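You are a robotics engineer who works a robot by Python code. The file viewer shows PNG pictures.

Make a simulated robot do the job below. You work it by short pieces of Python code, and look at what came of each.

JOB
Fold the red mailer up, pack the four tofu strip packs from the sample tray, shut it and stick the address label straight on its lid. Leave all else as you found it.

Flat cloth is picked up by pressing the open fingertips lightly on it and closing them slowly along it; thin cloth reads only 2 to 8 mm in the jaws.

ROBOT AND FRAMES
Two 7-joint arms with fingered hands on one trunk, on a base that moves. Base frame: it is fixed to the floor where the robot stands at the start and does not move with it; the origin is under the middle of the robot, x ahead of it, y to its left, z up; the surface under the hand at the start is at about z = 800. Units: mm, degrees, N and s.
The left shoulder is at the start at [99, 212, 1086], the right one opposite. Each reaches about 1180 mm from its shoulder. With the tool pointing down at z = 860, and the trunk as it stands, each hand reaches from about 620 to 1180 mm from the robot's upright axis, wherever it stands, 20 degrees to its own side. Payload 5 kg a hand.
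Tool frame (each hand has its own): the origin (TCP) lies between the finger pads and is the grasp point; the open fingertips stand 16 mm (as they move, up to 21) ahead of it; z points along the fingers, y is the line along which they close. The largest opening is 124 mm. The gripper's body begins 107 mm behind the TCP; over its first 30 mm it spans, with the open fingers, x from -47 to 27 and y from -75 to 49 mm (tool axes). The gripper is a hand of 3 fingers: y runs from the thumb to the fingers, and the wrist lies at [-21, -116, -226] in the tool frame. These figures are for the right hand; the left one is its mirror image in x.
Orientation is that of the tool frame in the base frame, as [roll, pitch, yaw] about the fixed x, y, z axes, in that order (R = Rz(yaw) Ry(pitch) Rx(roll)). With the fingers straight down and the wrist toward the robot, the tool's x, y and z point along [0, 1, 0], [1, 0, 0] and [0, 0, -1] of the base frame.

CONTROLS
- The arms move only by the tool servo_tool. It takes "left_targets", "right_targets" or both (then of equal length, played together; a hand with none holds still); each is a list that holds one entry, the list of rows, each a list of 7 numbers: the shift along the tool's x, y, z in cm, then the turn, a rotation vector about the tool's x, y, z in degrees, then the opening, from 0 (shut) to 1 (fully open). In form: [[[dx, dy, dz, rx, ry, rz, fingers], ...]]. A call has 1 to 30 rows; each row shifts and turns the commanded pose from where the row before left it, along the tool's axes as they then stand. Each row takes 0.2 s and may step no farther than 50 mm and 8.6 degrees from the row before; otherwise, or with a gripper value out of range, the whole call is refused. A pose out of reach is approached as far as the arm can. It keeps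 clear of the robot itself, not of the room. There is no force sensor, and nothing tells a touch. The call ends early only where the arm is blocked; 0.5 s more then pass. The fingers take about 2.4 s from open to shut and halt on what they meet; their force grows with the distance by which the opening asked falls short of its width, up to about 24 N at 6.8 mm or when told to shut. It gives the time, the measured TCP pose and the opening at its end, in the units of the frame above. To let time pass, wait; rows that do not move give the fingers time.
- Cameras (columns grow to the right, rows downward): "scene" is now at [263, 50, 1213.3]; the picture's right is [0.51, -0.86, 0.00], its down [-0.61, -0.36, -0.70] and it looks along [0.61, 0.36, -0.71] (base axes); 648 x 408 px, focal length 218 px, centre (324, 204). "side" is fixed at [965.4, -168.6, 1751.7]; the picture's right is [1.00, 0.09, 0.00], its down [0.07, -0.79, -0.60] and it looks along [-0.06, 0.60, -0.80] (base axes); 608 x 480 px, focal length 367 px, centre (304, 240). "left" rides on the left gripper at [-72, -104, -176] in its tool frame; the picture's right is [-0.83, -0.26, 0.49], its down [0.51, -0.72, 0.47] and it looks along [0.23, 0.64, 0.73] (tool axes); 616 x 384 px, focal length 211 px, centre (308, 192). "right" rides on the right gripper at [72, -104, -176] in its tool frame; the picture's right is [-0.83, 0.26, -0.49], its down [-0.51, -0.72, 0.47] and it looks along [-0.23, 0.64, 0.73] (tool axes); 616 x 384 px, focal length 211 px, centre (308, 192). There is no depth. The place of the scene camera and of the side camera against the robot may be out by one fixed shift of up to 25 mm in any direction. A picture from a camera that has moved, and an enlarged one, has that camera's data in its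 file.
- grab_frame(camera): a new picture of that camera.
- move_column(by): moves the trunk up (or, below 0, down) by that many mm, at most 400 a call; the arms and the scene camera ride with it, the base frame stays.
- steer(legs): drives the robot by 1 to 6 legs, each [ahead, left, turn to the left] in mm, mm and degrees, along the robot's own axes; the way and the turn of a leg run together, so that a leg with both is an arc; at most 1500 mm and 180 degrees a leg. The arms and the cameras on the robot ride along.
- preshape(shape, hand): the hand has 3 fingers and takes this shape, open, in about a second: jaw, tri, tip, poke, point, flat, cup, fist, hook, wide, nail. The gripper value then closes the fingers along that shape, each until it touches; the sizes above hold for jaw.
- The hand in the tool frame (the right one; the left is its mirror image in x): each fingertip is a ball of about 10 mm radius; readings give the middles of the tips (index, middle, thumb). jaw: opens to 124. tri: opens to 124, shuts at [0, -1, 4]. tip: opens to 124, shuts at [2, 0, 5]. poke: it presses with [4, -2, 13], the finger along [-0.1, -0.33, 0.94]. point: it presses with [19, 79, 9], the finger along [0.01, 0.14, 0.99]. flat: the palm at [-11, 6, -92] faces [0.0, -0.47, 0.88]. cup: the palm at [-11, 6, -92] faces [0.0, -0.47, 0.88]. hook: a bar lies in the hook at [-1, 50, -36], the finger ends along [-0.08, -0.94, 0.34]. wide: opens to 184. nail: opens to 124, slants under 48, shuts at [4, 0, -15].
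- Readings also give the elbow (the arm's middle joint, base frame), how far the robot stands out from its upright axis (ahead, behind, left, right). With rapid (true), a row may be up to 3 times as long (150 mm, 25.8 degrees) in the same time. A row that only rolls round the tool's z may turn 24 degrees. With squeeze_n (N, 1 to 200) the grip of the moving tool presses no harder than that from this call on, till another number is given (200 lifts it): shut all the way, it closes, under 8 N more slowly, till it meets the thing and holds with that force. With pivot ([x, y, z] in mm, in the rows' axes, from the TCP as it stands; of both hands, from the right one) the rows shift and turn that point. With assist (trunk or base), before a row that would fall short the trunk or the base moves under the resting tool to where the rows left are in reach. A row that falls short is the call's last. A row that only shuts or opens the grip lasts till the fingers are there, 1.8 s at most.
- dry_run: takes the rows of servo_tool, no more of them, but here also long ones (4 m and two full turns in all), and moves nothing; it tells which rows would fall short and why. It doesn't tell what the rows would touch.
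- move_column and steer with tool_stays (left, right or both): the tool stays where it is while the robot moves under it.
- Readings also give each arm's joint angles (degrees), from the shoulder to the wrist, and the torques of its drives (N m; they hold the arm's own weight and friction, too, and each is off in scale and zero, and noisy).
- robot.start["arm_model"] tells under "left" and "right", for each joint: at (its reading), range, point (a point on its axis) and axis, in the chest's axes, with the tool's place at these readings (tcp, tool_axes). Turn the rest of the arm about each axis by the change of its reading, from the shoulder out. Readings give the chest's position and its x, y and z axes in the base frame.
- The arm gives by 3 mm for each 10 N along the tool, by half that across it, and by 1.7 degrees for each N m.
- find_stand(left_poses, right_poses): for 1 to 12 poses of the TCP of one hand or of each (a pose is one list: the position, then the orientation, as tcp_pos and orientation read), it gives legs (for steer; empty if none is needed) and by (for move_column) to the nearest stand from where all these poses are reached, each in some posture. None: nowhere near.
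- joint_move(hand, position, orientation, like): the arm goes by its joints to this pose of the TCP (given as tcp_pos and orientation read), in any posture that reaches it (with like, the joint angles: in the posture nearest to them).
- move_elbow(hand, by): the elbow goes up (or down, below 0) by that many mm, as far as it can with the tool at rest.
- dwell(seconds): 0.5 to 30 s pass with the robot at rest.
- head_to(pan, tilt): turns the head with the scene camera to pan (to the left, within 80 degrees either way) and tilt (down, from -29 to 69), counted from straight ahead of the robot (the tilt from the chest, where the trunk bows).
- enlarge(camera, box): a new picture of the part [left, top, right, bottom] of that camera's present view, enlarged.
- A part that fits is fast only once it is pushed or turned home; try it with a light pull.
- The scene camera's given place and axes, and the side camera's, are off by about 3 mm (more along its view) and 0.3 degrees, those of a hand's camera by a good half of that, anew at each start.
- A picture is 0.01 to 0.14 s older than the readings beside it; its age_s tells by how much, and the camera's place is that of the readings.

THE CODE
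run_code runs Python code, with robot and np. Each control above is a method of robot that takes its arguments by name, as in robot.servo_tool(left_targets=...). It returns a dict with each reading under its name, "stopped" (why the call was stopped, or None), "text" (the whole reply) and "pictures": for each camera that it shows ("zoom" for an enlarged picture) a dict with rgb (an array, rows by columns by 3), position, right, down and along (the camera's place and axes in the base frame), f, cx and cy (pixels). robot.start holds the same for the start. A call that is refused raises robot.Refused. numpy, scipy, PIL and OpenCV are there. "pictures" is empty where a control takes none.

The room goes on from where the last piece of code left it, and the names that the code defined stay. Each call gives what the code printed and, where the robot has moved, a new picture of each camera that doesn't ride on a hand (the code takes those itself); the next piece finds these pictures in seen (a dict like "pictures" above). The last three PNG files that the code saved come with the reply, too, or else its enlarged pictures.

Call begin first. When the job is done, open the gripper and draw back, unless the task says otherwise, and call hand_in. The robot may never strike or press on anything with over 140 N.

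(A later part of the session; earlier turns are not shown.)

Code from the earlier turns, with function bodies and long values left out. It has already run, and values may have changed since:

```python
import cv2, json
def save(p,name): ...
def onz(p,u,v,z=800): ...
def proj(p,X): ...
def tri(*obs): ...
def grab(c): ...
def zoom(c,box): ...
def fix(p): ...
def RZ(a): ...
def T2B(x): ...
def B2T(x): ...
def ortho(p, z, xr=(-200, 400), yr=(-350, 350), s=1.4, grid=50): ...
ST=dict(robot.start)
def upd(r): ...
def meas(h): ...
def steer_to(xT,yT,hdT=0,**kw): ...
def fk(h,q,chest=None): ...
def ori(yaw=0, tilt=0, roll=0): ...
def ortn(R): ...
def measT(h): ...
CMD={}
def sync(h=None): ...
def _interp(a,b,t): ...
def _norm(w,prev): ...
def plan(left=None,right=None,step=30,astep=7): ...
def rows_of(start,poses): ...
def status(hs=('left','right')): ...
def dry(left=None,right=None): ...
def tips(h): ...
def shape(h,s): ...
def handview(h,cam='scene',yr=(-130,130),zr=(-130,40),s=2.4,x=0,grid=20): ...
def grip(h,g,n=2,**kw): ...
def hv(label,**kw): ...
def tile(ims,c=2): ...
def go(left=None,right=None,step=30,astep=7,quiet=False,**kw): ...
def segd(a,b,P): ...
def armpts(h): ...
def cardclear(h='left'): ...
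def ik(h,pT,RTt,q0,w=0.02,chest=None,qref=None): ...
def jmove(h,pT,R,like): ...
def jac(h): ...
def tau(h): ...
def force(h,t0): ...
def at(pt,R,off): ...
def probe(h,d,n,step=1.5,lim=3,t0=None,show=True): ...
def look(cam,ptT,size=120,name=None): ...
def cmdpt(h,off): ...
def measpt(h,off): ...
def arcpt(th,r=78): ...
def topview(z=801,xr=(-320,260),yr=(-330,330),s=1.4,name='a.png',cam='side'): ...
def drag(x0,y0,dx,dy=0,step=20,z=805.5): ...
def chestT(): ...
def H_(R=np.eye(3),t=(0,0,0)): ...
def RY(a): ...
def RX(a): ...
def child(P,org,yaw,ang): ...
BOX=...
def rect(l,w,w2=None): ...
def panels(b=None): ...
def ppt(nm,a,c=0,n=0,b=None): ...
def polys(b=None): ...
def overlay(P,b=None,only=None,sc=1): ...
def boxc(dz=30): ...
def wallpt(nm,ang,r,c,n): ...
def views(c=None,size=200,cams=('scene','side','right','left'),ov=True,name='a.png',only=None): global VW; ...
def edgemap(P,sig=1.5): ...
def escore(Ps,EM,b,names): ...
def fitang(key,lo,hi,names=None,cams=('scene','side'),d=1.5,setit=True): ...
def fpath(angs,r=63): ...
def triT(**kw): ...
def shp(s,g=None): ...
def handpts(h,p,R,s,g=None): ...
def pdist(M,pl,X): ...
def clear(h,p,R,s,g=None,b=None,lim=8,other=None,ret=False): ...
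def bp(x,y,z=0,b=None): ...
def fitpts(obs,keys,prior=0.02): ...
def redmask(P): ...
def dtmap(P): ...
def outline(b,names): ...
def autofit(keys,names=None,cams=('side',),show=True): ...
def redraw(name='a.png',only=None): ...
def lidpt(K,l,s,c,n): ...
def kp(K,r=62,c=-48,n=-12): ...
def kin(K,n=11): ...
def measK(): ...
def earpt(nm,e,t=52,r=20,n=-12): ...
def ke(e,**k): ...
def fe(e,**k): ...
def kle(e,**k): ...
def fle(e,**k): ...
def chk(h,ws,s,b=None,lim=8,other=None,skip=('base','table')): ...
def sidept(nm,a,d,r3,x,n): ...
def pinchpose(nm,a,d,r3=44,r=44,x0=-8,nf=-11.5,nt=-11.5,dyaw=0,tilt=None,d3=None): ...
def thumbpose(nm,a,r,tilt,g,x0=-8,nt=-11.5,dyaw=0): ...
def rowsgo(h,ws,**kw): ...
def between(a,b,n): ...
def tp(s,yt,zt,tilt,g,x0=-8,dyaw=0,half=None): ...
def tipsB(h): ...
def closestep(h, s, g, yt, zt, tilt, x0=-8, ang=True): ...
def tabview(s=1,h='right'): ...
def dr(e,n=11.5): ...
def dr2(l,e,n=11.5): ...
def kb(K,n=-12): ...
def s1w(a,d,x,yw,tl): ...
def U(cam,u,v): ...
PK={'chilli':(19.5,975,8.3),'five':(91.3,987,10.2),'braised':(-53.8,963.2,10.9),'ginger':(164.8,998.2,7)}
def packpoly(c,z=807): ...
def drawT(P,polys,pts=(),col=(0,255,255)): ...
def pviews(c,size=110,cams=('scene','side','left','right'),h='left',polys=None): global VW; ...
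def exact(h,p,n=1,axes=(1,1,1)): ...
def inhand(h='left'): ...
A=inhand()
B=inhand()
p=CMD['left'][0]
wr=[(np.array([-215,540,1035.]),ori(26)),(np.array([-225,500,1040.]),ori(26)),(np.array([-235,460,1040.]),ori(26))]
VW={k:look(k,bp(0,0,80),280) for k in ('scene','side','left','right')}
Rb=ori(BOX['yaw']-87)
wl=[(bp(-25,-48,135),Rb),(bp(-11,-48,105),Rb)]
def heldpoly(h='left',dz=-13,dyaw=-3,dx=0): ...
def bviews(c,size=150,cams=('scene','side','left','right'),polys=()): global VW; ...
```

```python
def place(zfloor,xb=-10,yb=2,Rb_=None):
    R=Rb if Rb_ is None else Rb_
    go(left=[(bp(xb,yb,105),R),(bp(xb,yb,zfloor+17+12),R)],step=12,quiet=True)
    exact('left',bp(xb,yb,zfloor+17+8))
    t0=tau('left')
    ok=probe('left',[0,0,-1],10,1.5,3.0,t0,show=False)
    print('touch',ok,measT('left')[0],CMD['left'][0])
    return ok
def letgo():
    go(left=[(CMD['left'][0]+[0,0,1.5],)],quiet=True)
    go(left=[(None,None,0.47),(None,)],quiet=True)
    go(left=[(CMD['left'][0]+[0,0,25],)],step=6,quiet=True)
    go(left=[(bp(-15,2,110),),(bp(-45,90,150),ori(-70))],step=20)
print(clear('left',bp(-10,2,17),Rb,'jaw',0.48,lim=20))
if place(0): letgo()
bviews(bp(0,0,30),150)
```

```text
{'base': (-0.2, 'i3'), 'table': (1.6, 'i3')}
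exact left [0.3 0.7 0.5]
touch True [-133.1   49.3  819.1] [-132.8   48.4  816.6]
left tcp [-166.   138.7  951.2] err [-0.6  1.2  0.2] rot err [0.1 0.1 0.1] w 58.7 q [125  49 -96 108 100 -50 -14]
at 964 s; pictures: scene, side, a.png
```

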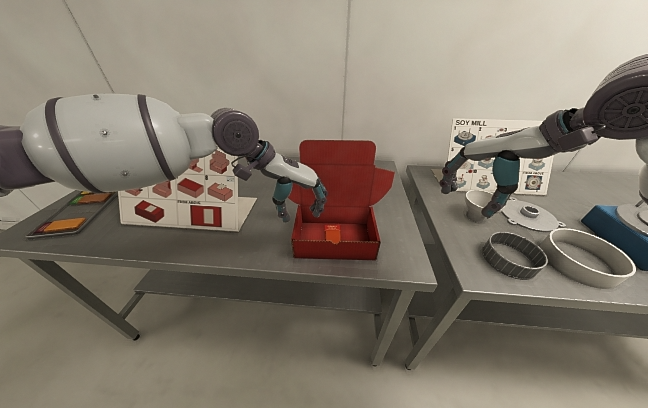

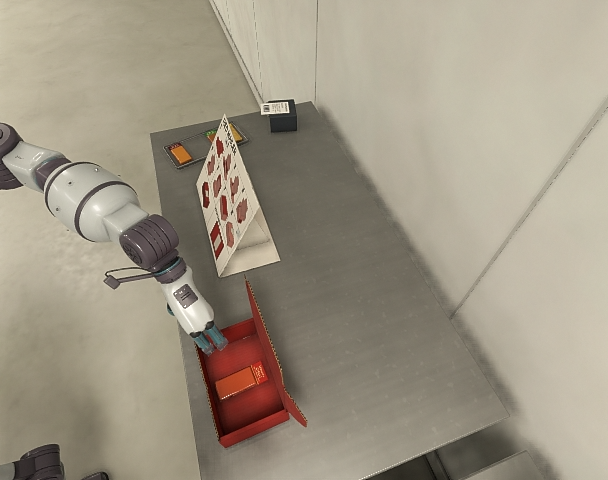

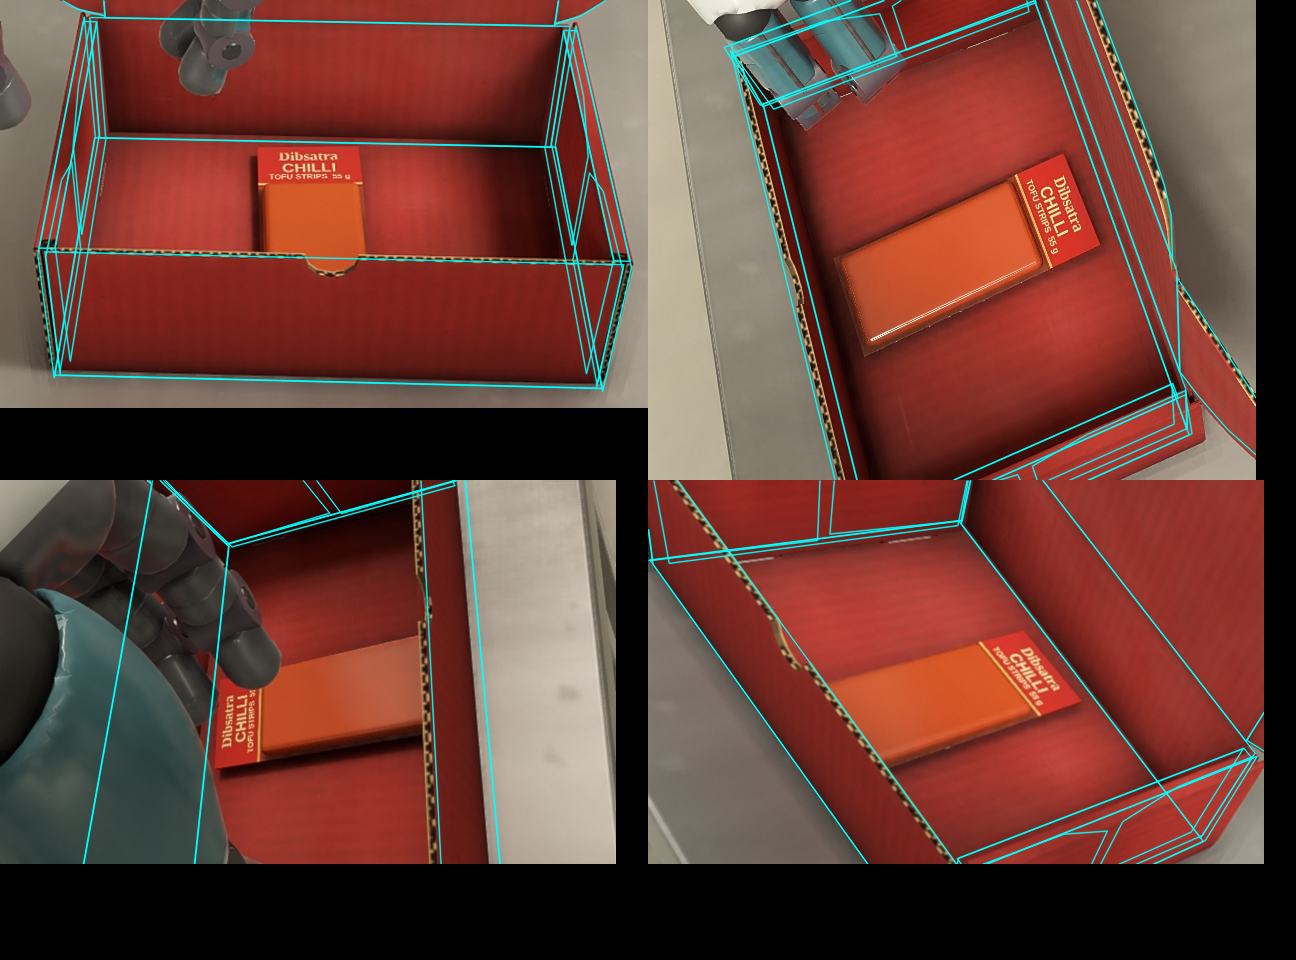

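```python
def totray():
    go(left=[(CMD['left'][0]+[-10,20,10],ori(-60))],quiet=True)
    steer_to(-868,762,0);sync()
    go(left=[(np.array([-100,1020,950.]),ori(0,-10),0.42)],step=30)
def trayview():
    global VW
    VW={k:look(k,np.array([50,985,810.]),210) for k in ('scene','left','right')}
    ims=[]
    for c in VW:
        im=ortho(VW[c],807.5,(-130,240),(880,1100),s=1.9,grid=50)
        for v in PK.values():
            q=np.array([[(1100-p[1])*1.9,(240-p[0])*1.9] for p in packpoly(v)])
            cv2.polylines(im,[np.round(q*16).astype(np.int32)],True,(255,255,255),1,cv2.LINE_AA,4)
        ims.append(im)
    save(np.hstack(ims),'a.png')
del PK['chilli']
totray();trayview()
```

```text
stand [-871.7  765.2    0. ] 0.3000000000000007 None
left tcp [-100.3 1020.1  948. ] err [-0.3  0.1 -2. ] rot err [-0.  -0.2 -0.3] w 53.0 q [ 130   55 -102  105   72  -67   54]
at 974 s; pictures: scene, side, a.png
```

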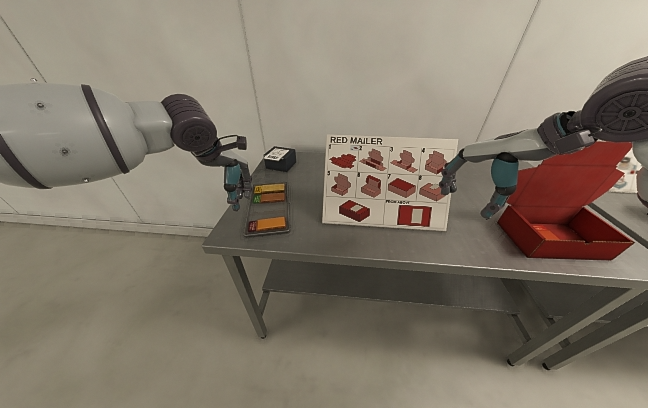

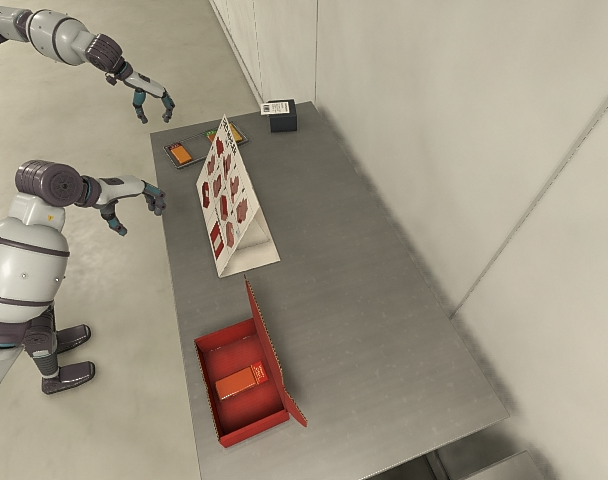

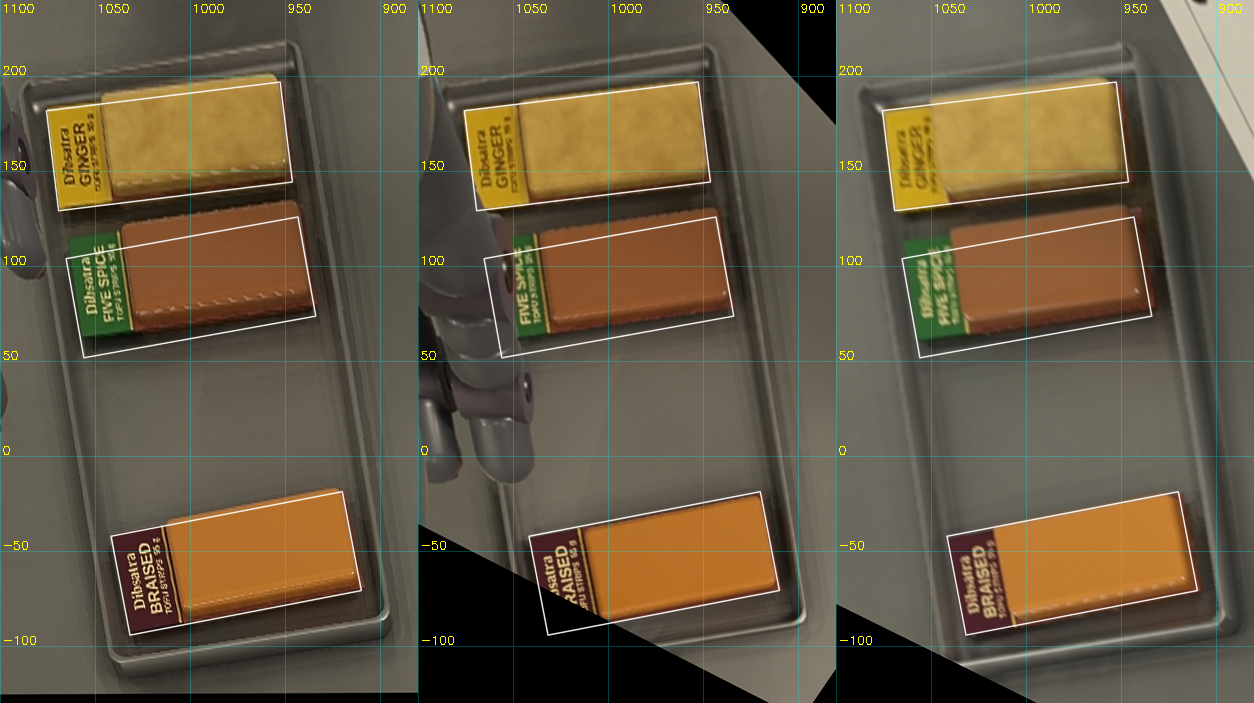

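```python
PK['five']=(96.5,985,7)
def pick1(nm,side,uc,shift=10,g=0.52,dv=0):
    x,y,a=PK[nm];R=ori(a);u=RZ(a)@np.array([1,0,0.]);v=RZ(a)@np.array([0,1,0.]);half=10.5+62*g
    c=np.array([x,y,0])+u*side*(uc-half)+v*dv
    go(left=[(c+[0,0,890],R,g),(c+[0,0,832],R,g)],step=20,quiet=True,squeeze_n=200)
    exact('left',c+[0,0,829],2)
    t0=tau('left')
    probe('left',[0,0,-1],9,1.5,3.5,t0,show=False);print('touch1',measT('left')[0],CMD['left'][0],force('left',t0))
    return u,t0
def pick2(nm,side,u,t0,shift=10,back=6):
    go(left=[(CMD['left'][0]+[0,0,2.5],)],quiet=True)
    go(left=[(CMD['left'][0]-u*side*shift,)],step=2.5,quiet=True)
    go(left=[(CMD['left'][0]+u*side*back,)],step=3,quiet=True)
    t1=tau('left');print('F',force('left',t0))
    probe('left',[0,0,-1],7,1.2,4,t0,show=False);print('touch2',measT('left')[0],CMD['left'][0],force('left',t0))
    x,y,a=PK[nm];PK[nm]=(x-u[0]*side*shift,y-u[1]*side*shift,a)
u,t0=pick1('five',1,33)
pick2('five',1,u,t0)
print(tips('left'))
pviews([*PK['five'][:2],812],100)
```

```text
exact left [-1.3  0.3  0.6]
touch1 [ 84.7 986.3 820. ] [ 85.5 986.  818.5] [-0.5  0.3 -4.2]
F [ 1.2 -0.1 -0.9]
touch2 [ 80.8 985.9 819. ] [ 81.5 985.5 818.6] [ 0.6 -0.4 -4.2]
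[[ 123.8  981.6  814.2]
 [ 121.1 1006.3  814. ]
 [  38.3  981.5  816.5]]
at 986 s; pictures: scene, side, a.png
```

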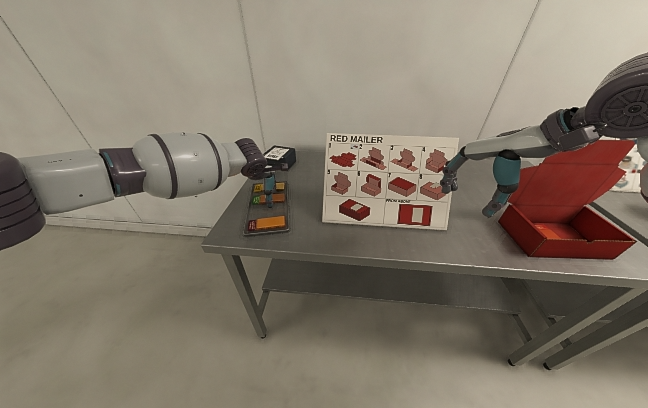

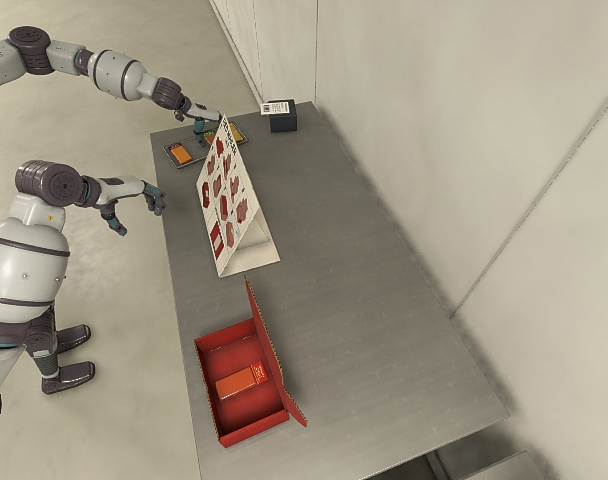

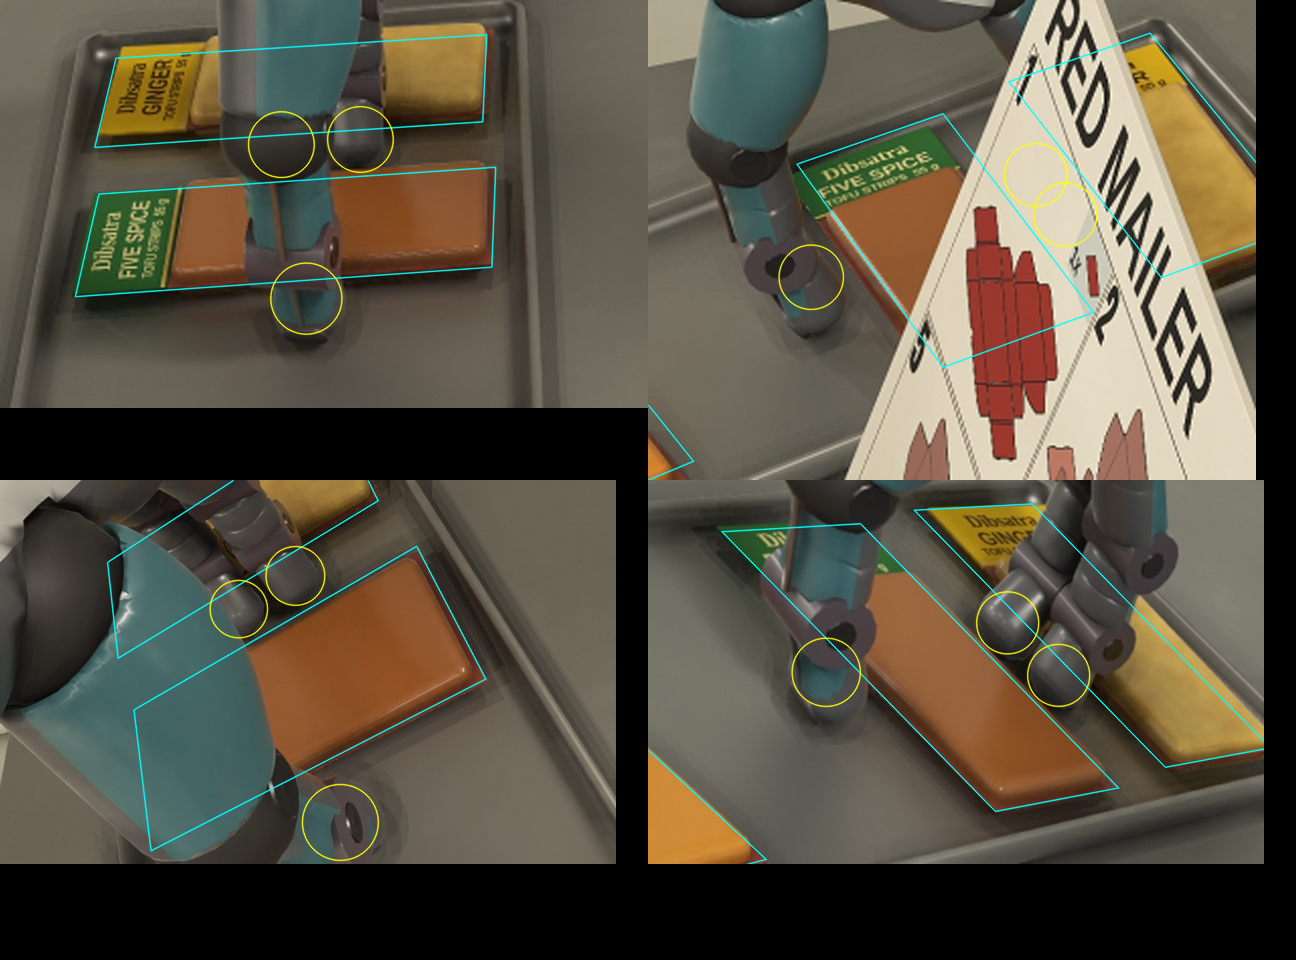

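```python
def pick3(nm):
    go(left=[(CMD['left'][0]+[0,0,1.0],)],quiet=True)
    go(left=[(None,None,0.42),(None,)],squeeze_n=6,quiet=True)
    go(left=[(None,None,0.2),(None,),(None,)],squeeze_n=6)
    print(np.array(ST['left_fingertips']),'TCP',measT('left')[0])
    go(left=[(CMD['left'][0]+[0,0,24],)],step=6)
    p=CMD['left'][0].copy()
    go(left=[(p+[0,0,25],),(p,),(p+[0,15,0],),(p+[0,-15,0],),(p,)],step=30)
    pviews(measT('left')[0]-[0,0,15],100,polys=[heldpoly()])
pick3('five')
```

```text
left tcp [ 82.1 985.2 820.7] err [ 0.5 -0.3  1.1] rot err [-0.3 -0.  -0.1] w 45.4 q [ 118   37 -103   77   58  -52   61]
[[ -9.3  32.    5.5]
 [ 16.   33.9   5.3]
 [ -0.3 -33.2   4.3]] TCP [ 82.1 985.2 820.7]
left tcp [ 80.7 986.3 841.4] err [-0.9  0.8 -2.2] rot err [-0.2  0.1 -0.1] w 45.1 q [ 120   38 -102   78   60  -54   60]
left tcp [ 80.5 984.8 841.9] err [-1.  -0.7 -1.7] rot err [-0.2  0.1 -0.1] w 45.2 q [ 121   38 -103   78   60  -54   61]
at 991 s; pictures: scene, side, a.png
```

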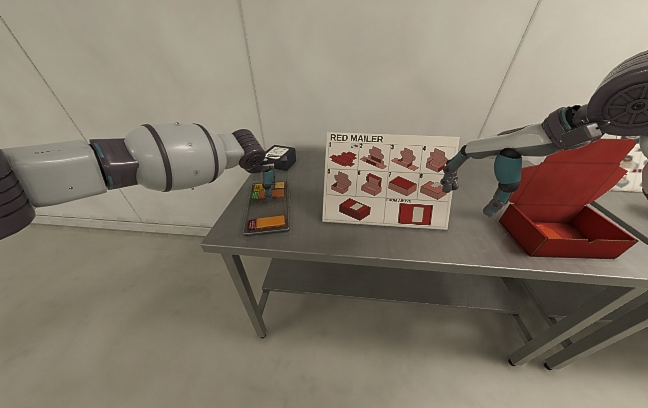

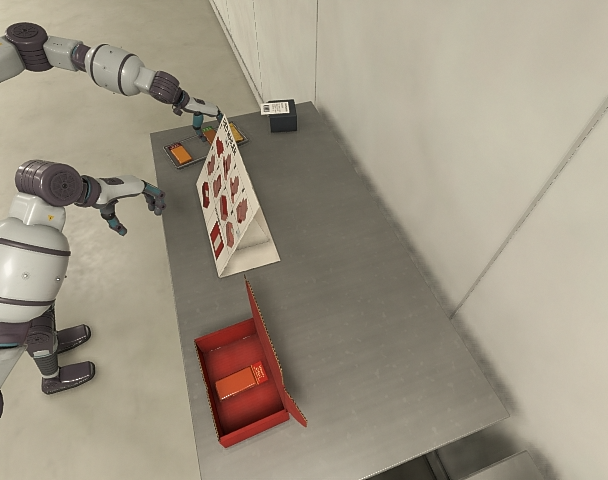

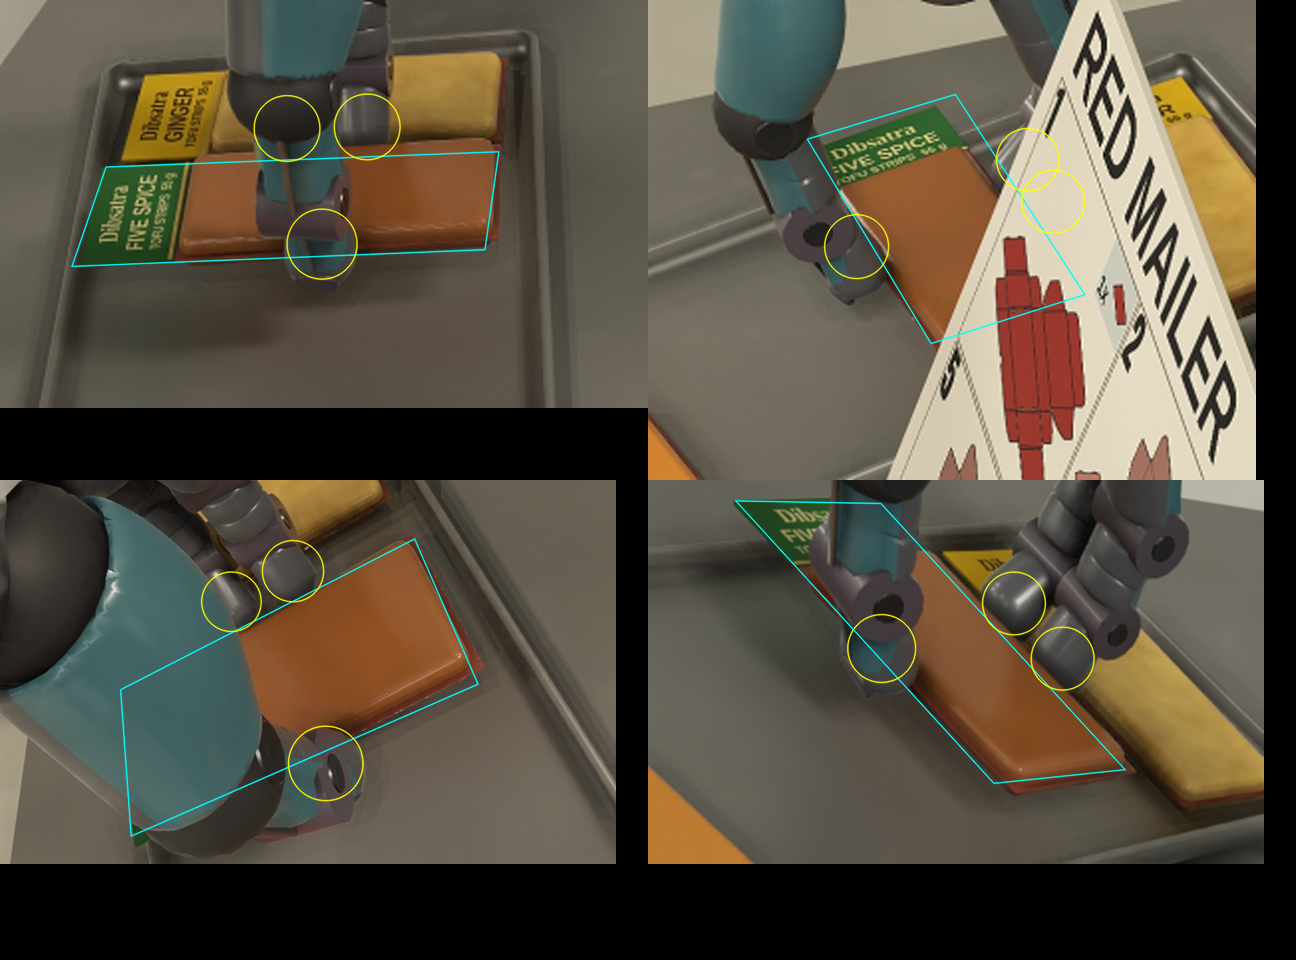

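```python
def tobox():
    p=CMD['left'][0]
    go(left=[(p+[0,0,70],),(np.array([-120,930,940.]),ori(-30)),(np.array([-170,860,950.]),ori(-65))],step=15,astep=4,quiet=True)
    steer_to(-870,70,0);sync()
    print('w',ST['left_gripper_width'])
    global VW
    VW={k:look(k,bp(0,0,80),280) for k in ('scene','side')}
    autofit(['x','y','yaw'],['F','K','lid','tuck','R','L','DR','DL'],('scene','side'))
del PK['five']
tobox()
assert ST['left_gripper_width']>40
Rb2=ori(BOX['yaw']-88.5)
go(left=[(bp(-25,2,135),Rb2)],step=15,astep=4)
if place(11,-8,2,Rb2): letgo()
bviews(bp(0,0,30),150)
```

```text
stand [-877.6   70.3    0. ] -0.5 None
w 44.7
{'x': -122.8, 'y': 46.1, 'yaw': -2.2} inliers 0.43
left tcp [-147.1   48.8  934.3] err [ 0.6 -0.2 -1.7] rot err [-0.1 -0.2  0.2] w 44.7 q [121  36 -93  95 111 -56 -38]
exact left [-0.5 -0.5  0.6]
touch True [-131.2   47.   832.2] [-132.    47.   829.7]
left tcp [-165.5  138.7  951.7] err [-1.2  0.9  0.7] rot err [ 0.  -0.3 -0. ] w 56.9 q [127  48 -97 107 101 -50 -14]
at 1018 s; pictures: scene, side, a.png
```

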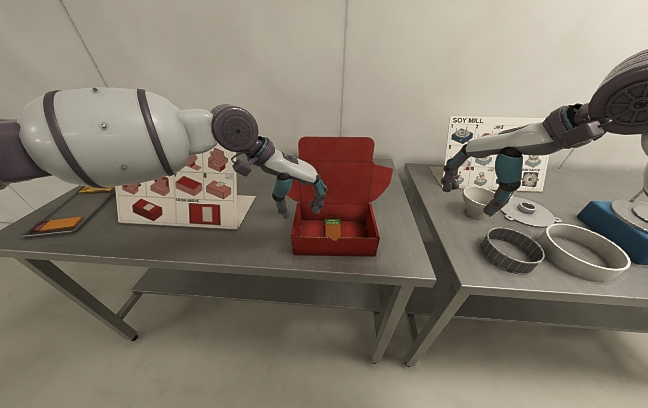

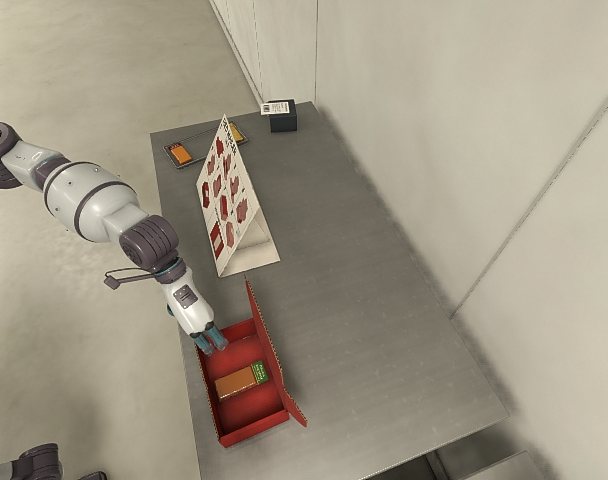

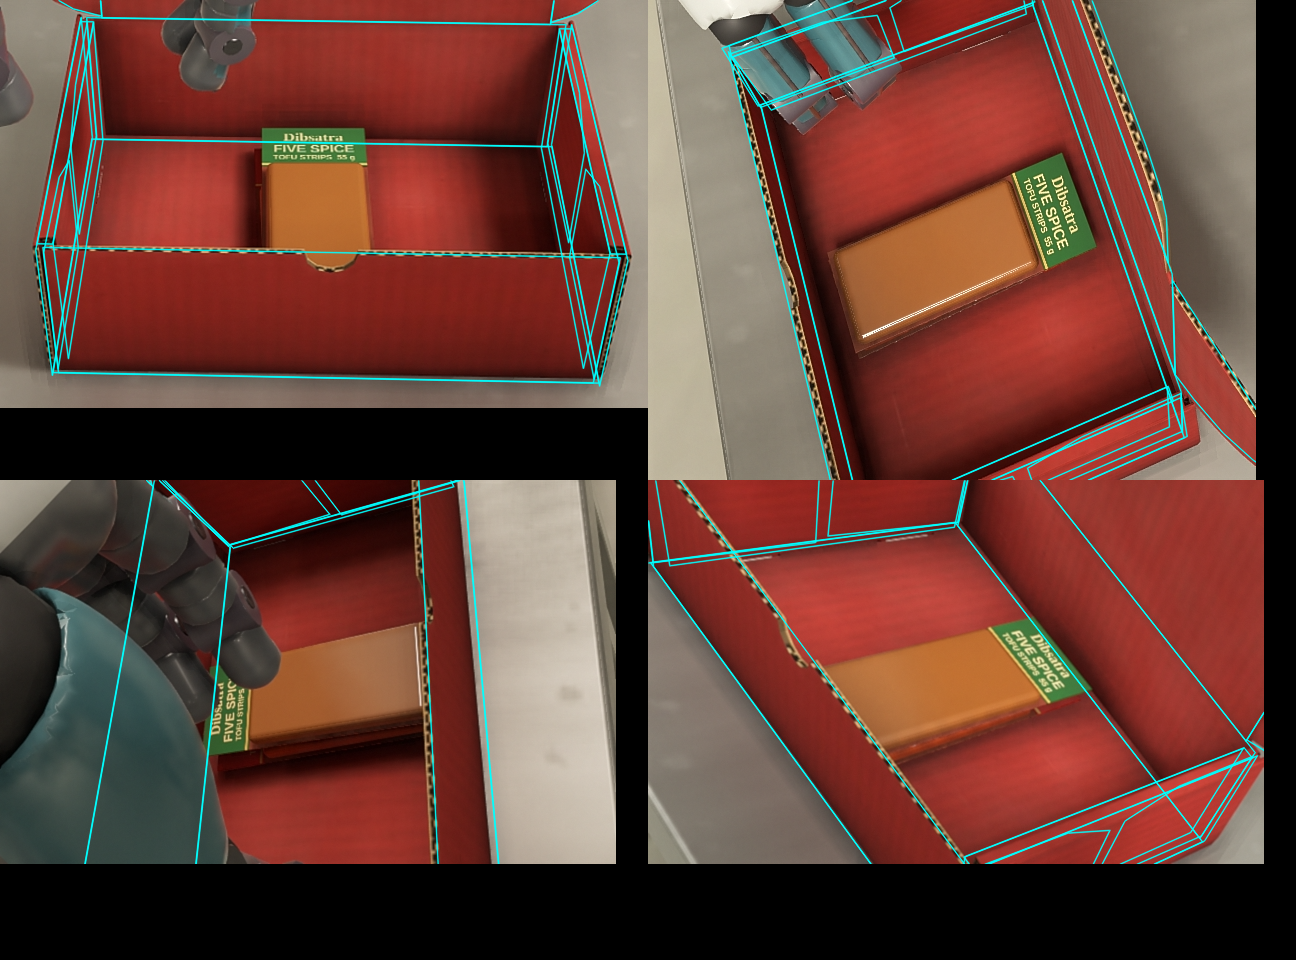

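```python
totray();trayview()
```

```text
stand [-862.3  756.2    0. ] -1.0 None
left tcp [-100.4 1019.2  948.7] err [-0.4 -0.8 -1.3] rot err [-0.  -0.2 -0. ] w 52.9 q [ 133   58 -104  107   73  -67   54]
at 1029 s; pictures: scene, side, a.png
```

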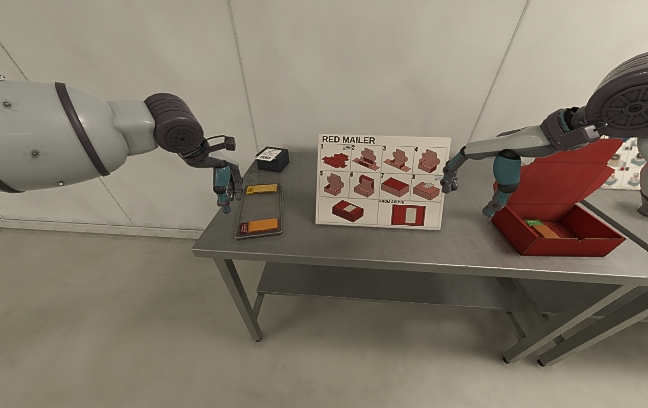

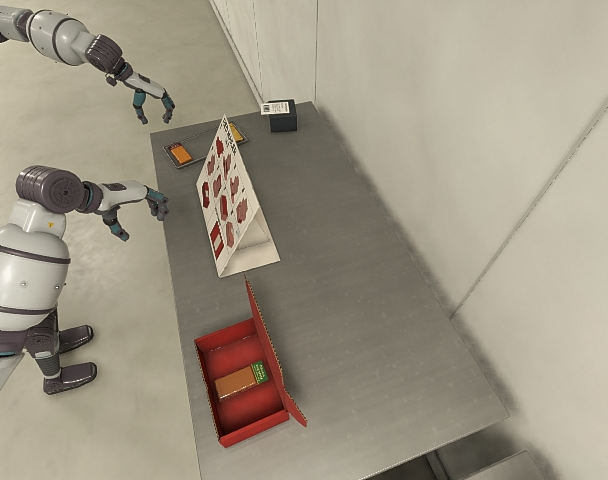

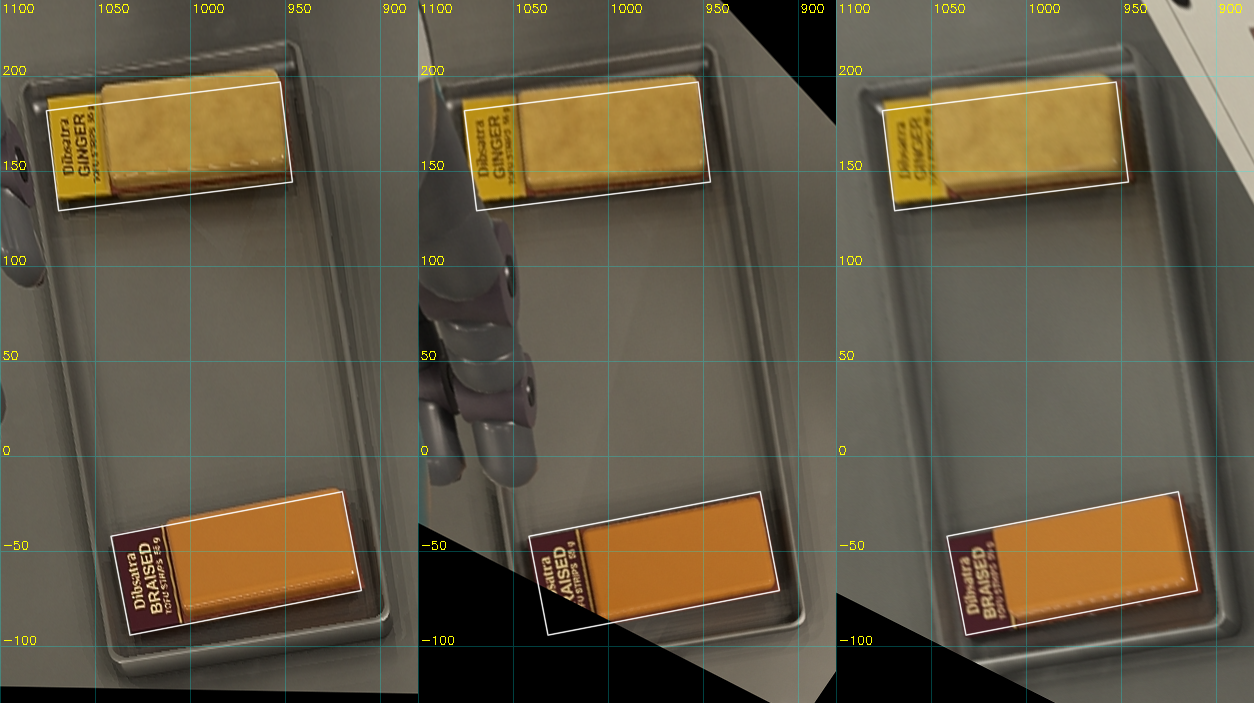

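```python
PK['ginger']=(168,998,4.5)
u,t0=pick1('braised',-1,35.5)
pick2('braised',-1,u,t0,shift=16,back=6)
print(tips('left'))
pviews([*PK['braised'][:2],812],100)
```

```text
exact left [-0.5 -0.9  1.5]
touch1 [-46.6 963.9 821.2] [-46.6 965.2 820.5] [-0.4 -0.5 -4.7]
F [ 1.1  0.3 -0.8]
touch2 [-37.9 966.1 820.3] [-36.8 967.1 818.2] [ 1.3 -0.6 -4.7]
[[  4.9 965.1 815.9]
 [ -0.  989.3 815.6]
 [-79.2 958.2 817.3]]
at 1040 s; pictures: scene, side, a.png
```

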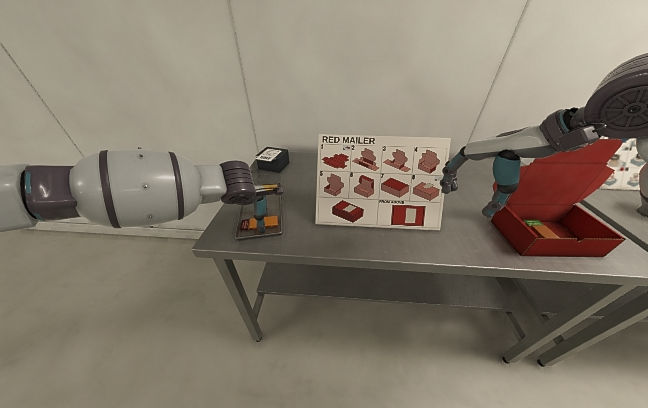

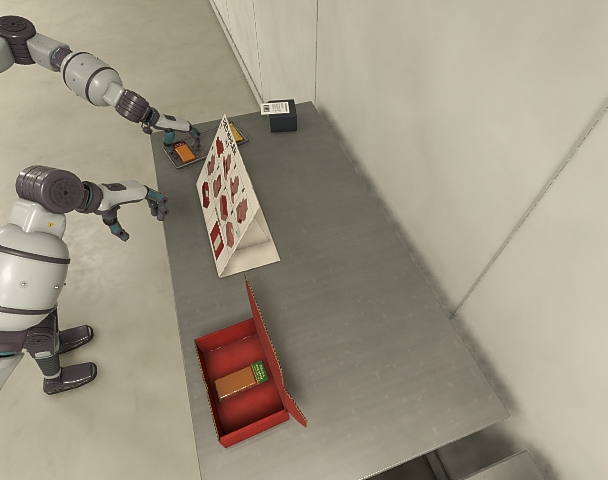

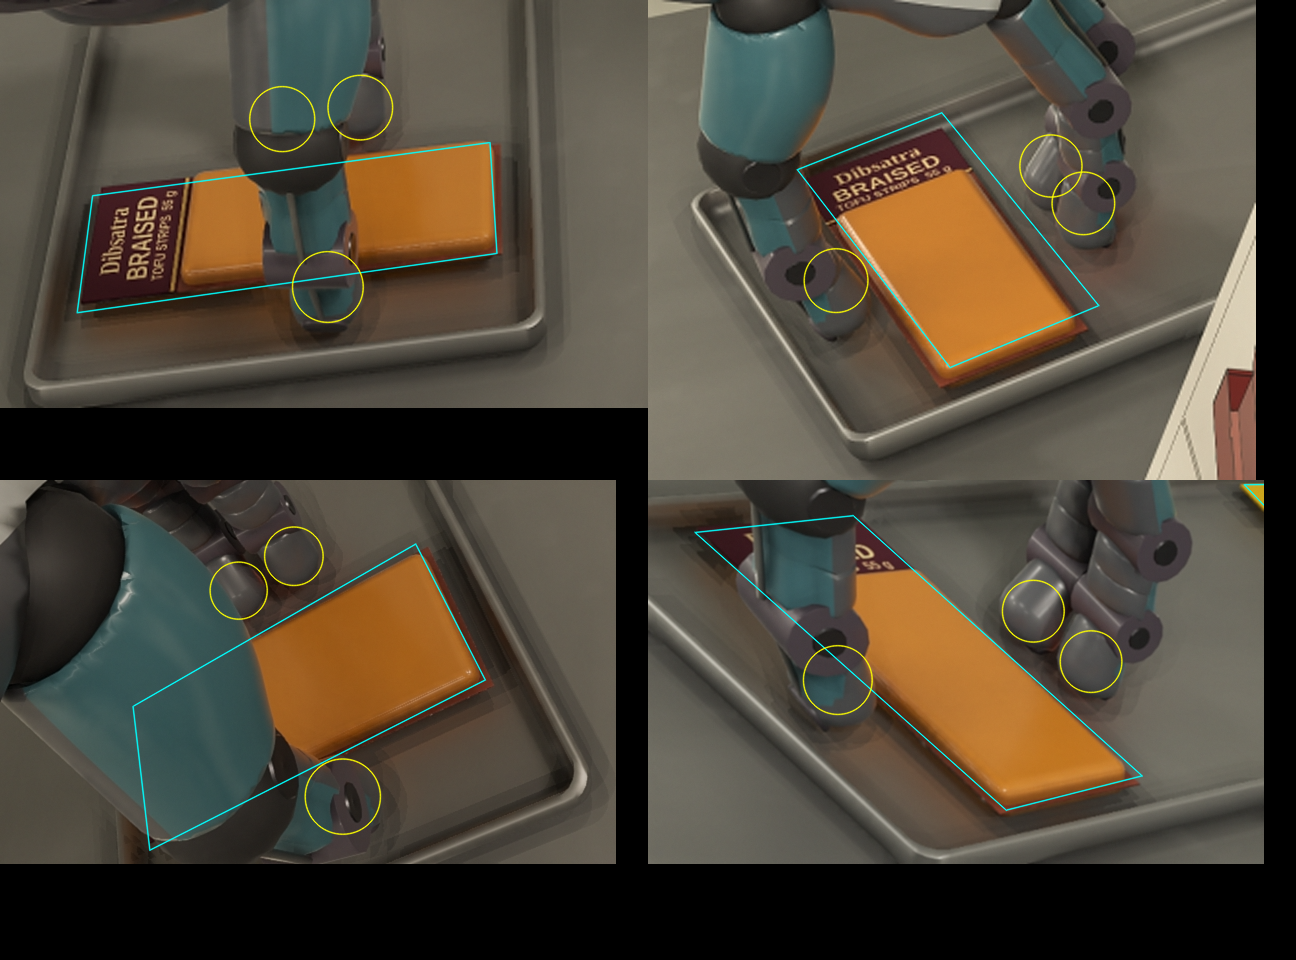

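```python
go(left=[(CMD['left'][0]+[0,0,0.5],)],quiet=True)
pick3('braised')
```

```text
left tcp [-38.  966.7 820. ] err [-1.2 -0.4  0.3] rot err [-0.2 -0.  -0.2] w 47.1 q [ 121   48 -107  102   48  -62   81]
[[ -7.6  33.    4.6]
 [ 16.4  33.9   4.9]
 [ -0.7 -33.7   2.9]] TCP [-38.  966.7 820. ]
left tcp [-39.7 966.8 841.7] err [-2.9 -0.4 -2. ] rot err [-0.2 -0.  -0.2] w 46.9 q [ 123   48 -107  103   50  -63   80]
left tcp [-36.7 967.6 844.4] err [0.1 0.4 0.7] rot err [-0.2 -0.  -0.2] w 46.9 q [ 123   49 -106  103   50  -64   80]
at 1047 s; pictures: scene, side, a.png
```

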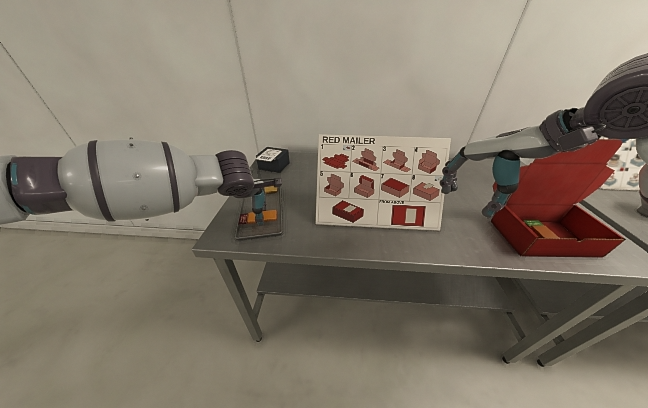

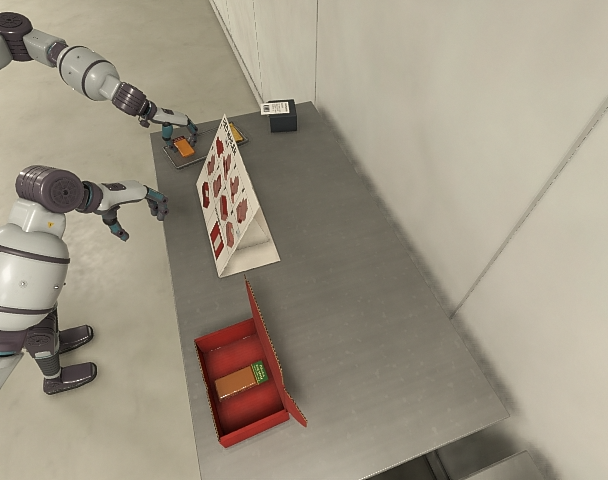

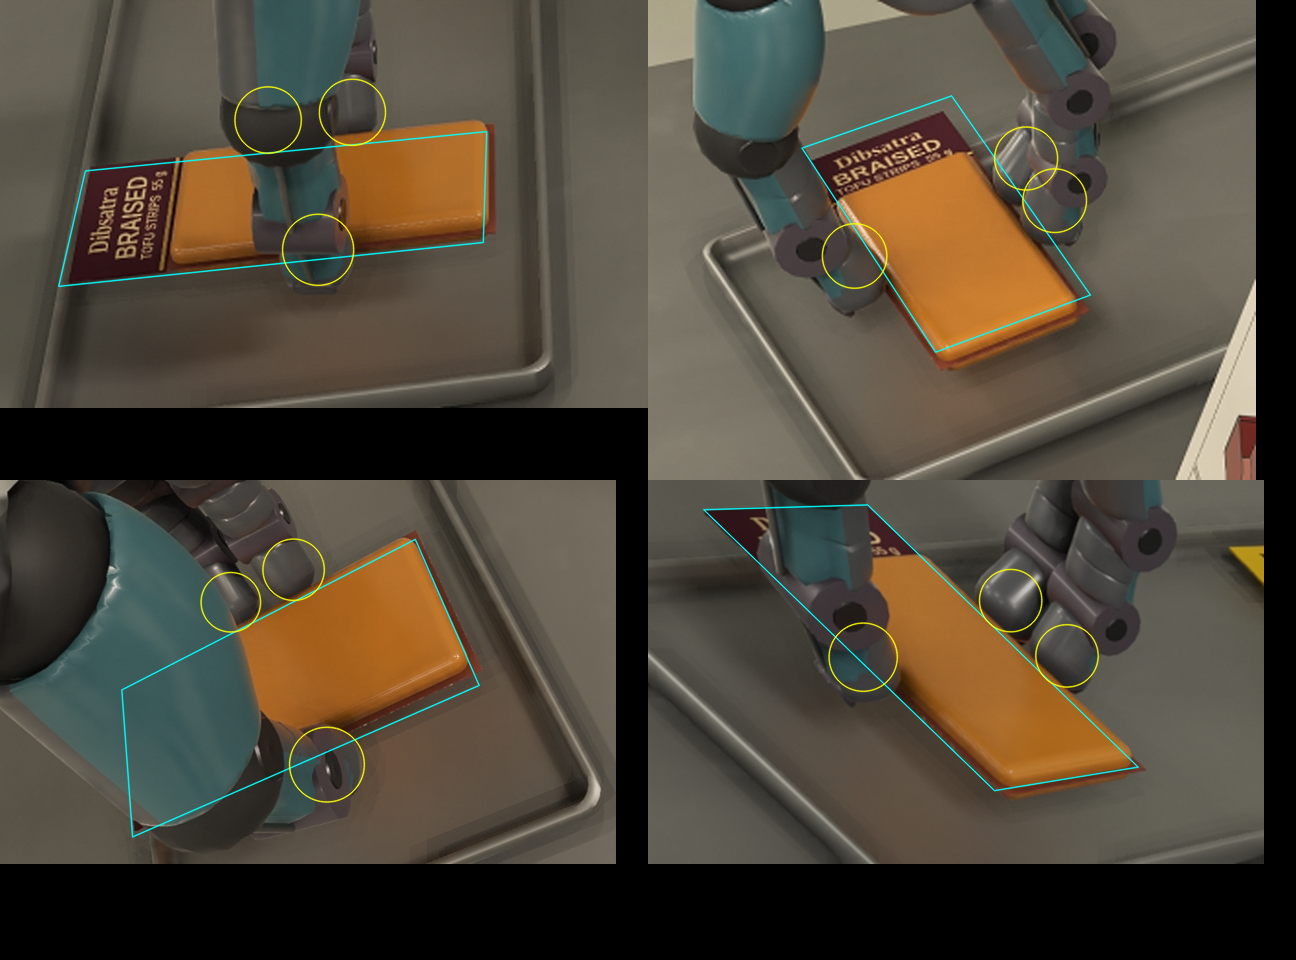

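```python
del PK['braised']
tobox()
assert ST['left_gripper_width']>40
Rb2=ori(BOX['yaw']-88)
go(left=[(bp(-25,2,135),Rb2)],step=15,astep=4)
if place(26,-7,2,Rb2): letgo()
bviews(bp(0,0,30),150)
```

```text
stand [-867.2   73.4    0. ] 0.5 None
w 46.4
{'x': -122.4, 'y': 46.4, 'yaw': -2.3} inliers 0.45
left tcp [-147.2   51.4  935.6] err [ 0.1  2.  -0.4] rot err [ 0.1  0.3 -0. ] w 46.4 q [122  34 -94  96 112 -55 -37]
exact left [ 1.5 -0.4 -0.5]
touch True [-129.2   49.6  844.5] [-128.3   47.8  842.1]
left tcp [-163.7  137.9  951.1] err [ 0.  -0.2  0.1] rot err [-0.2 -0.1  0.2] w 57.7 q [127  47 -99 107 101 -48 -14]
at 1073 s; pictures: scene, side, a.png
```

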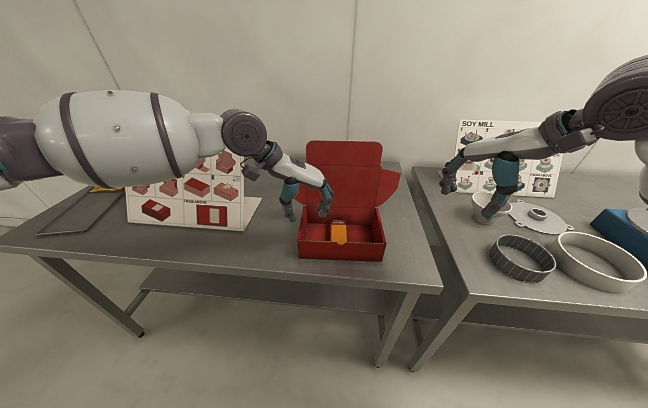

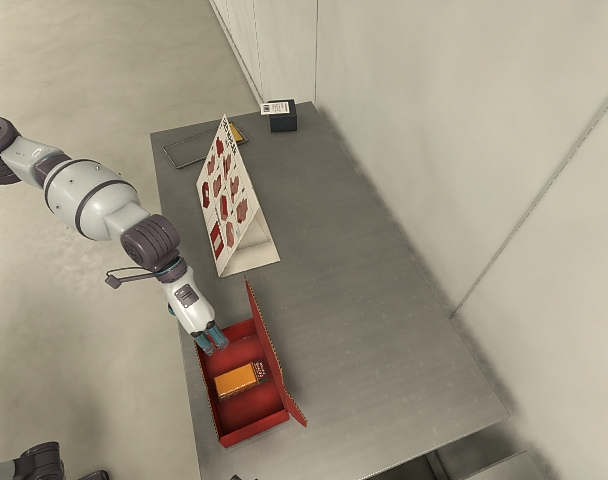

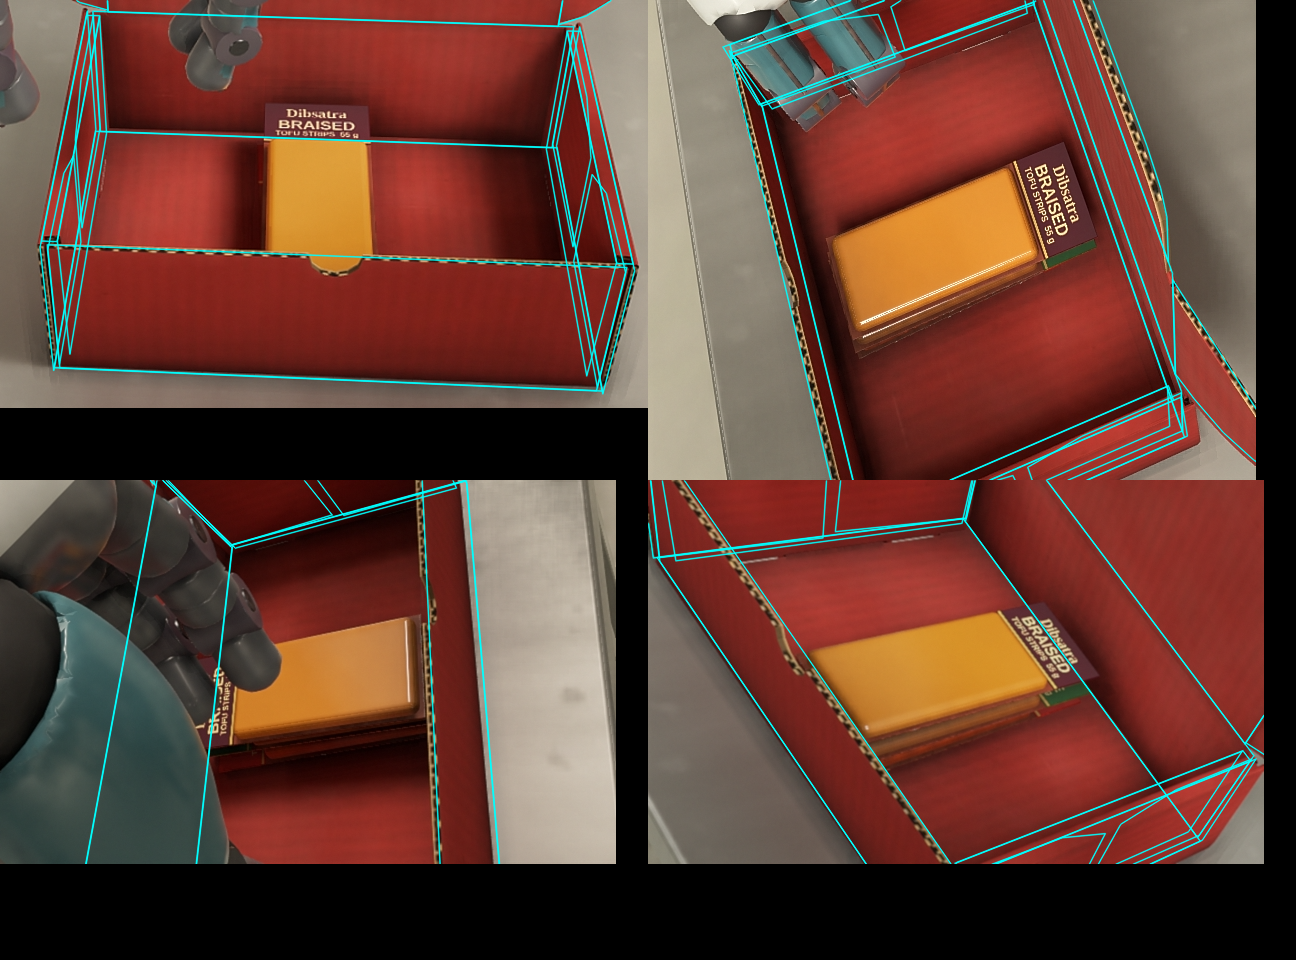

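```python
totray()
x,y,a=PK['ginger']
dry(left=[(np.array([x-8,y,890.]),ori(a)),(np.array([x-8,y,818.]),ori(a))])
u,t0=pick1('ginger',1,35)
print(tips('left'));cardclear('left')
pviews([*PK['ginger'][:2],812],100)
```

```text
stand [-869.5  772.5    0. ] 0.8000000000000007 None
left tcp [ -98.2 1020.4  948.5] err [ 1.8  0.4 -1.5] rot err [-0.3 -0.   0.1] w 52.5 q [ 136   53 -108  105   75  -65   56]
every row is in reach
left fingertips at the last pose, as now bent (base frame): [[589.0, 1083.0, 812.0], [576.0, 1103.0, 812.0], [524.0, 1049.0, 813.0]]
exact left [ 0.4  0.5 -0.2]
touch1 [159.9 997.4 826.4] [159.9 995.9 827.5] [ 0.6  0.  -4.4]
[[ 201.   992.1  820.8]
 [ 200.7 1017.3  821. ]
 [ 116.7  994.   822.6]]
card clearance: upper 532 fore 169 hand 192 cam 125 elbow [-352.  1176.9 1160.2] wrist [  43.5 1008.3 1053.1]
at 1088 s; pictures: scene, side, a.png
```

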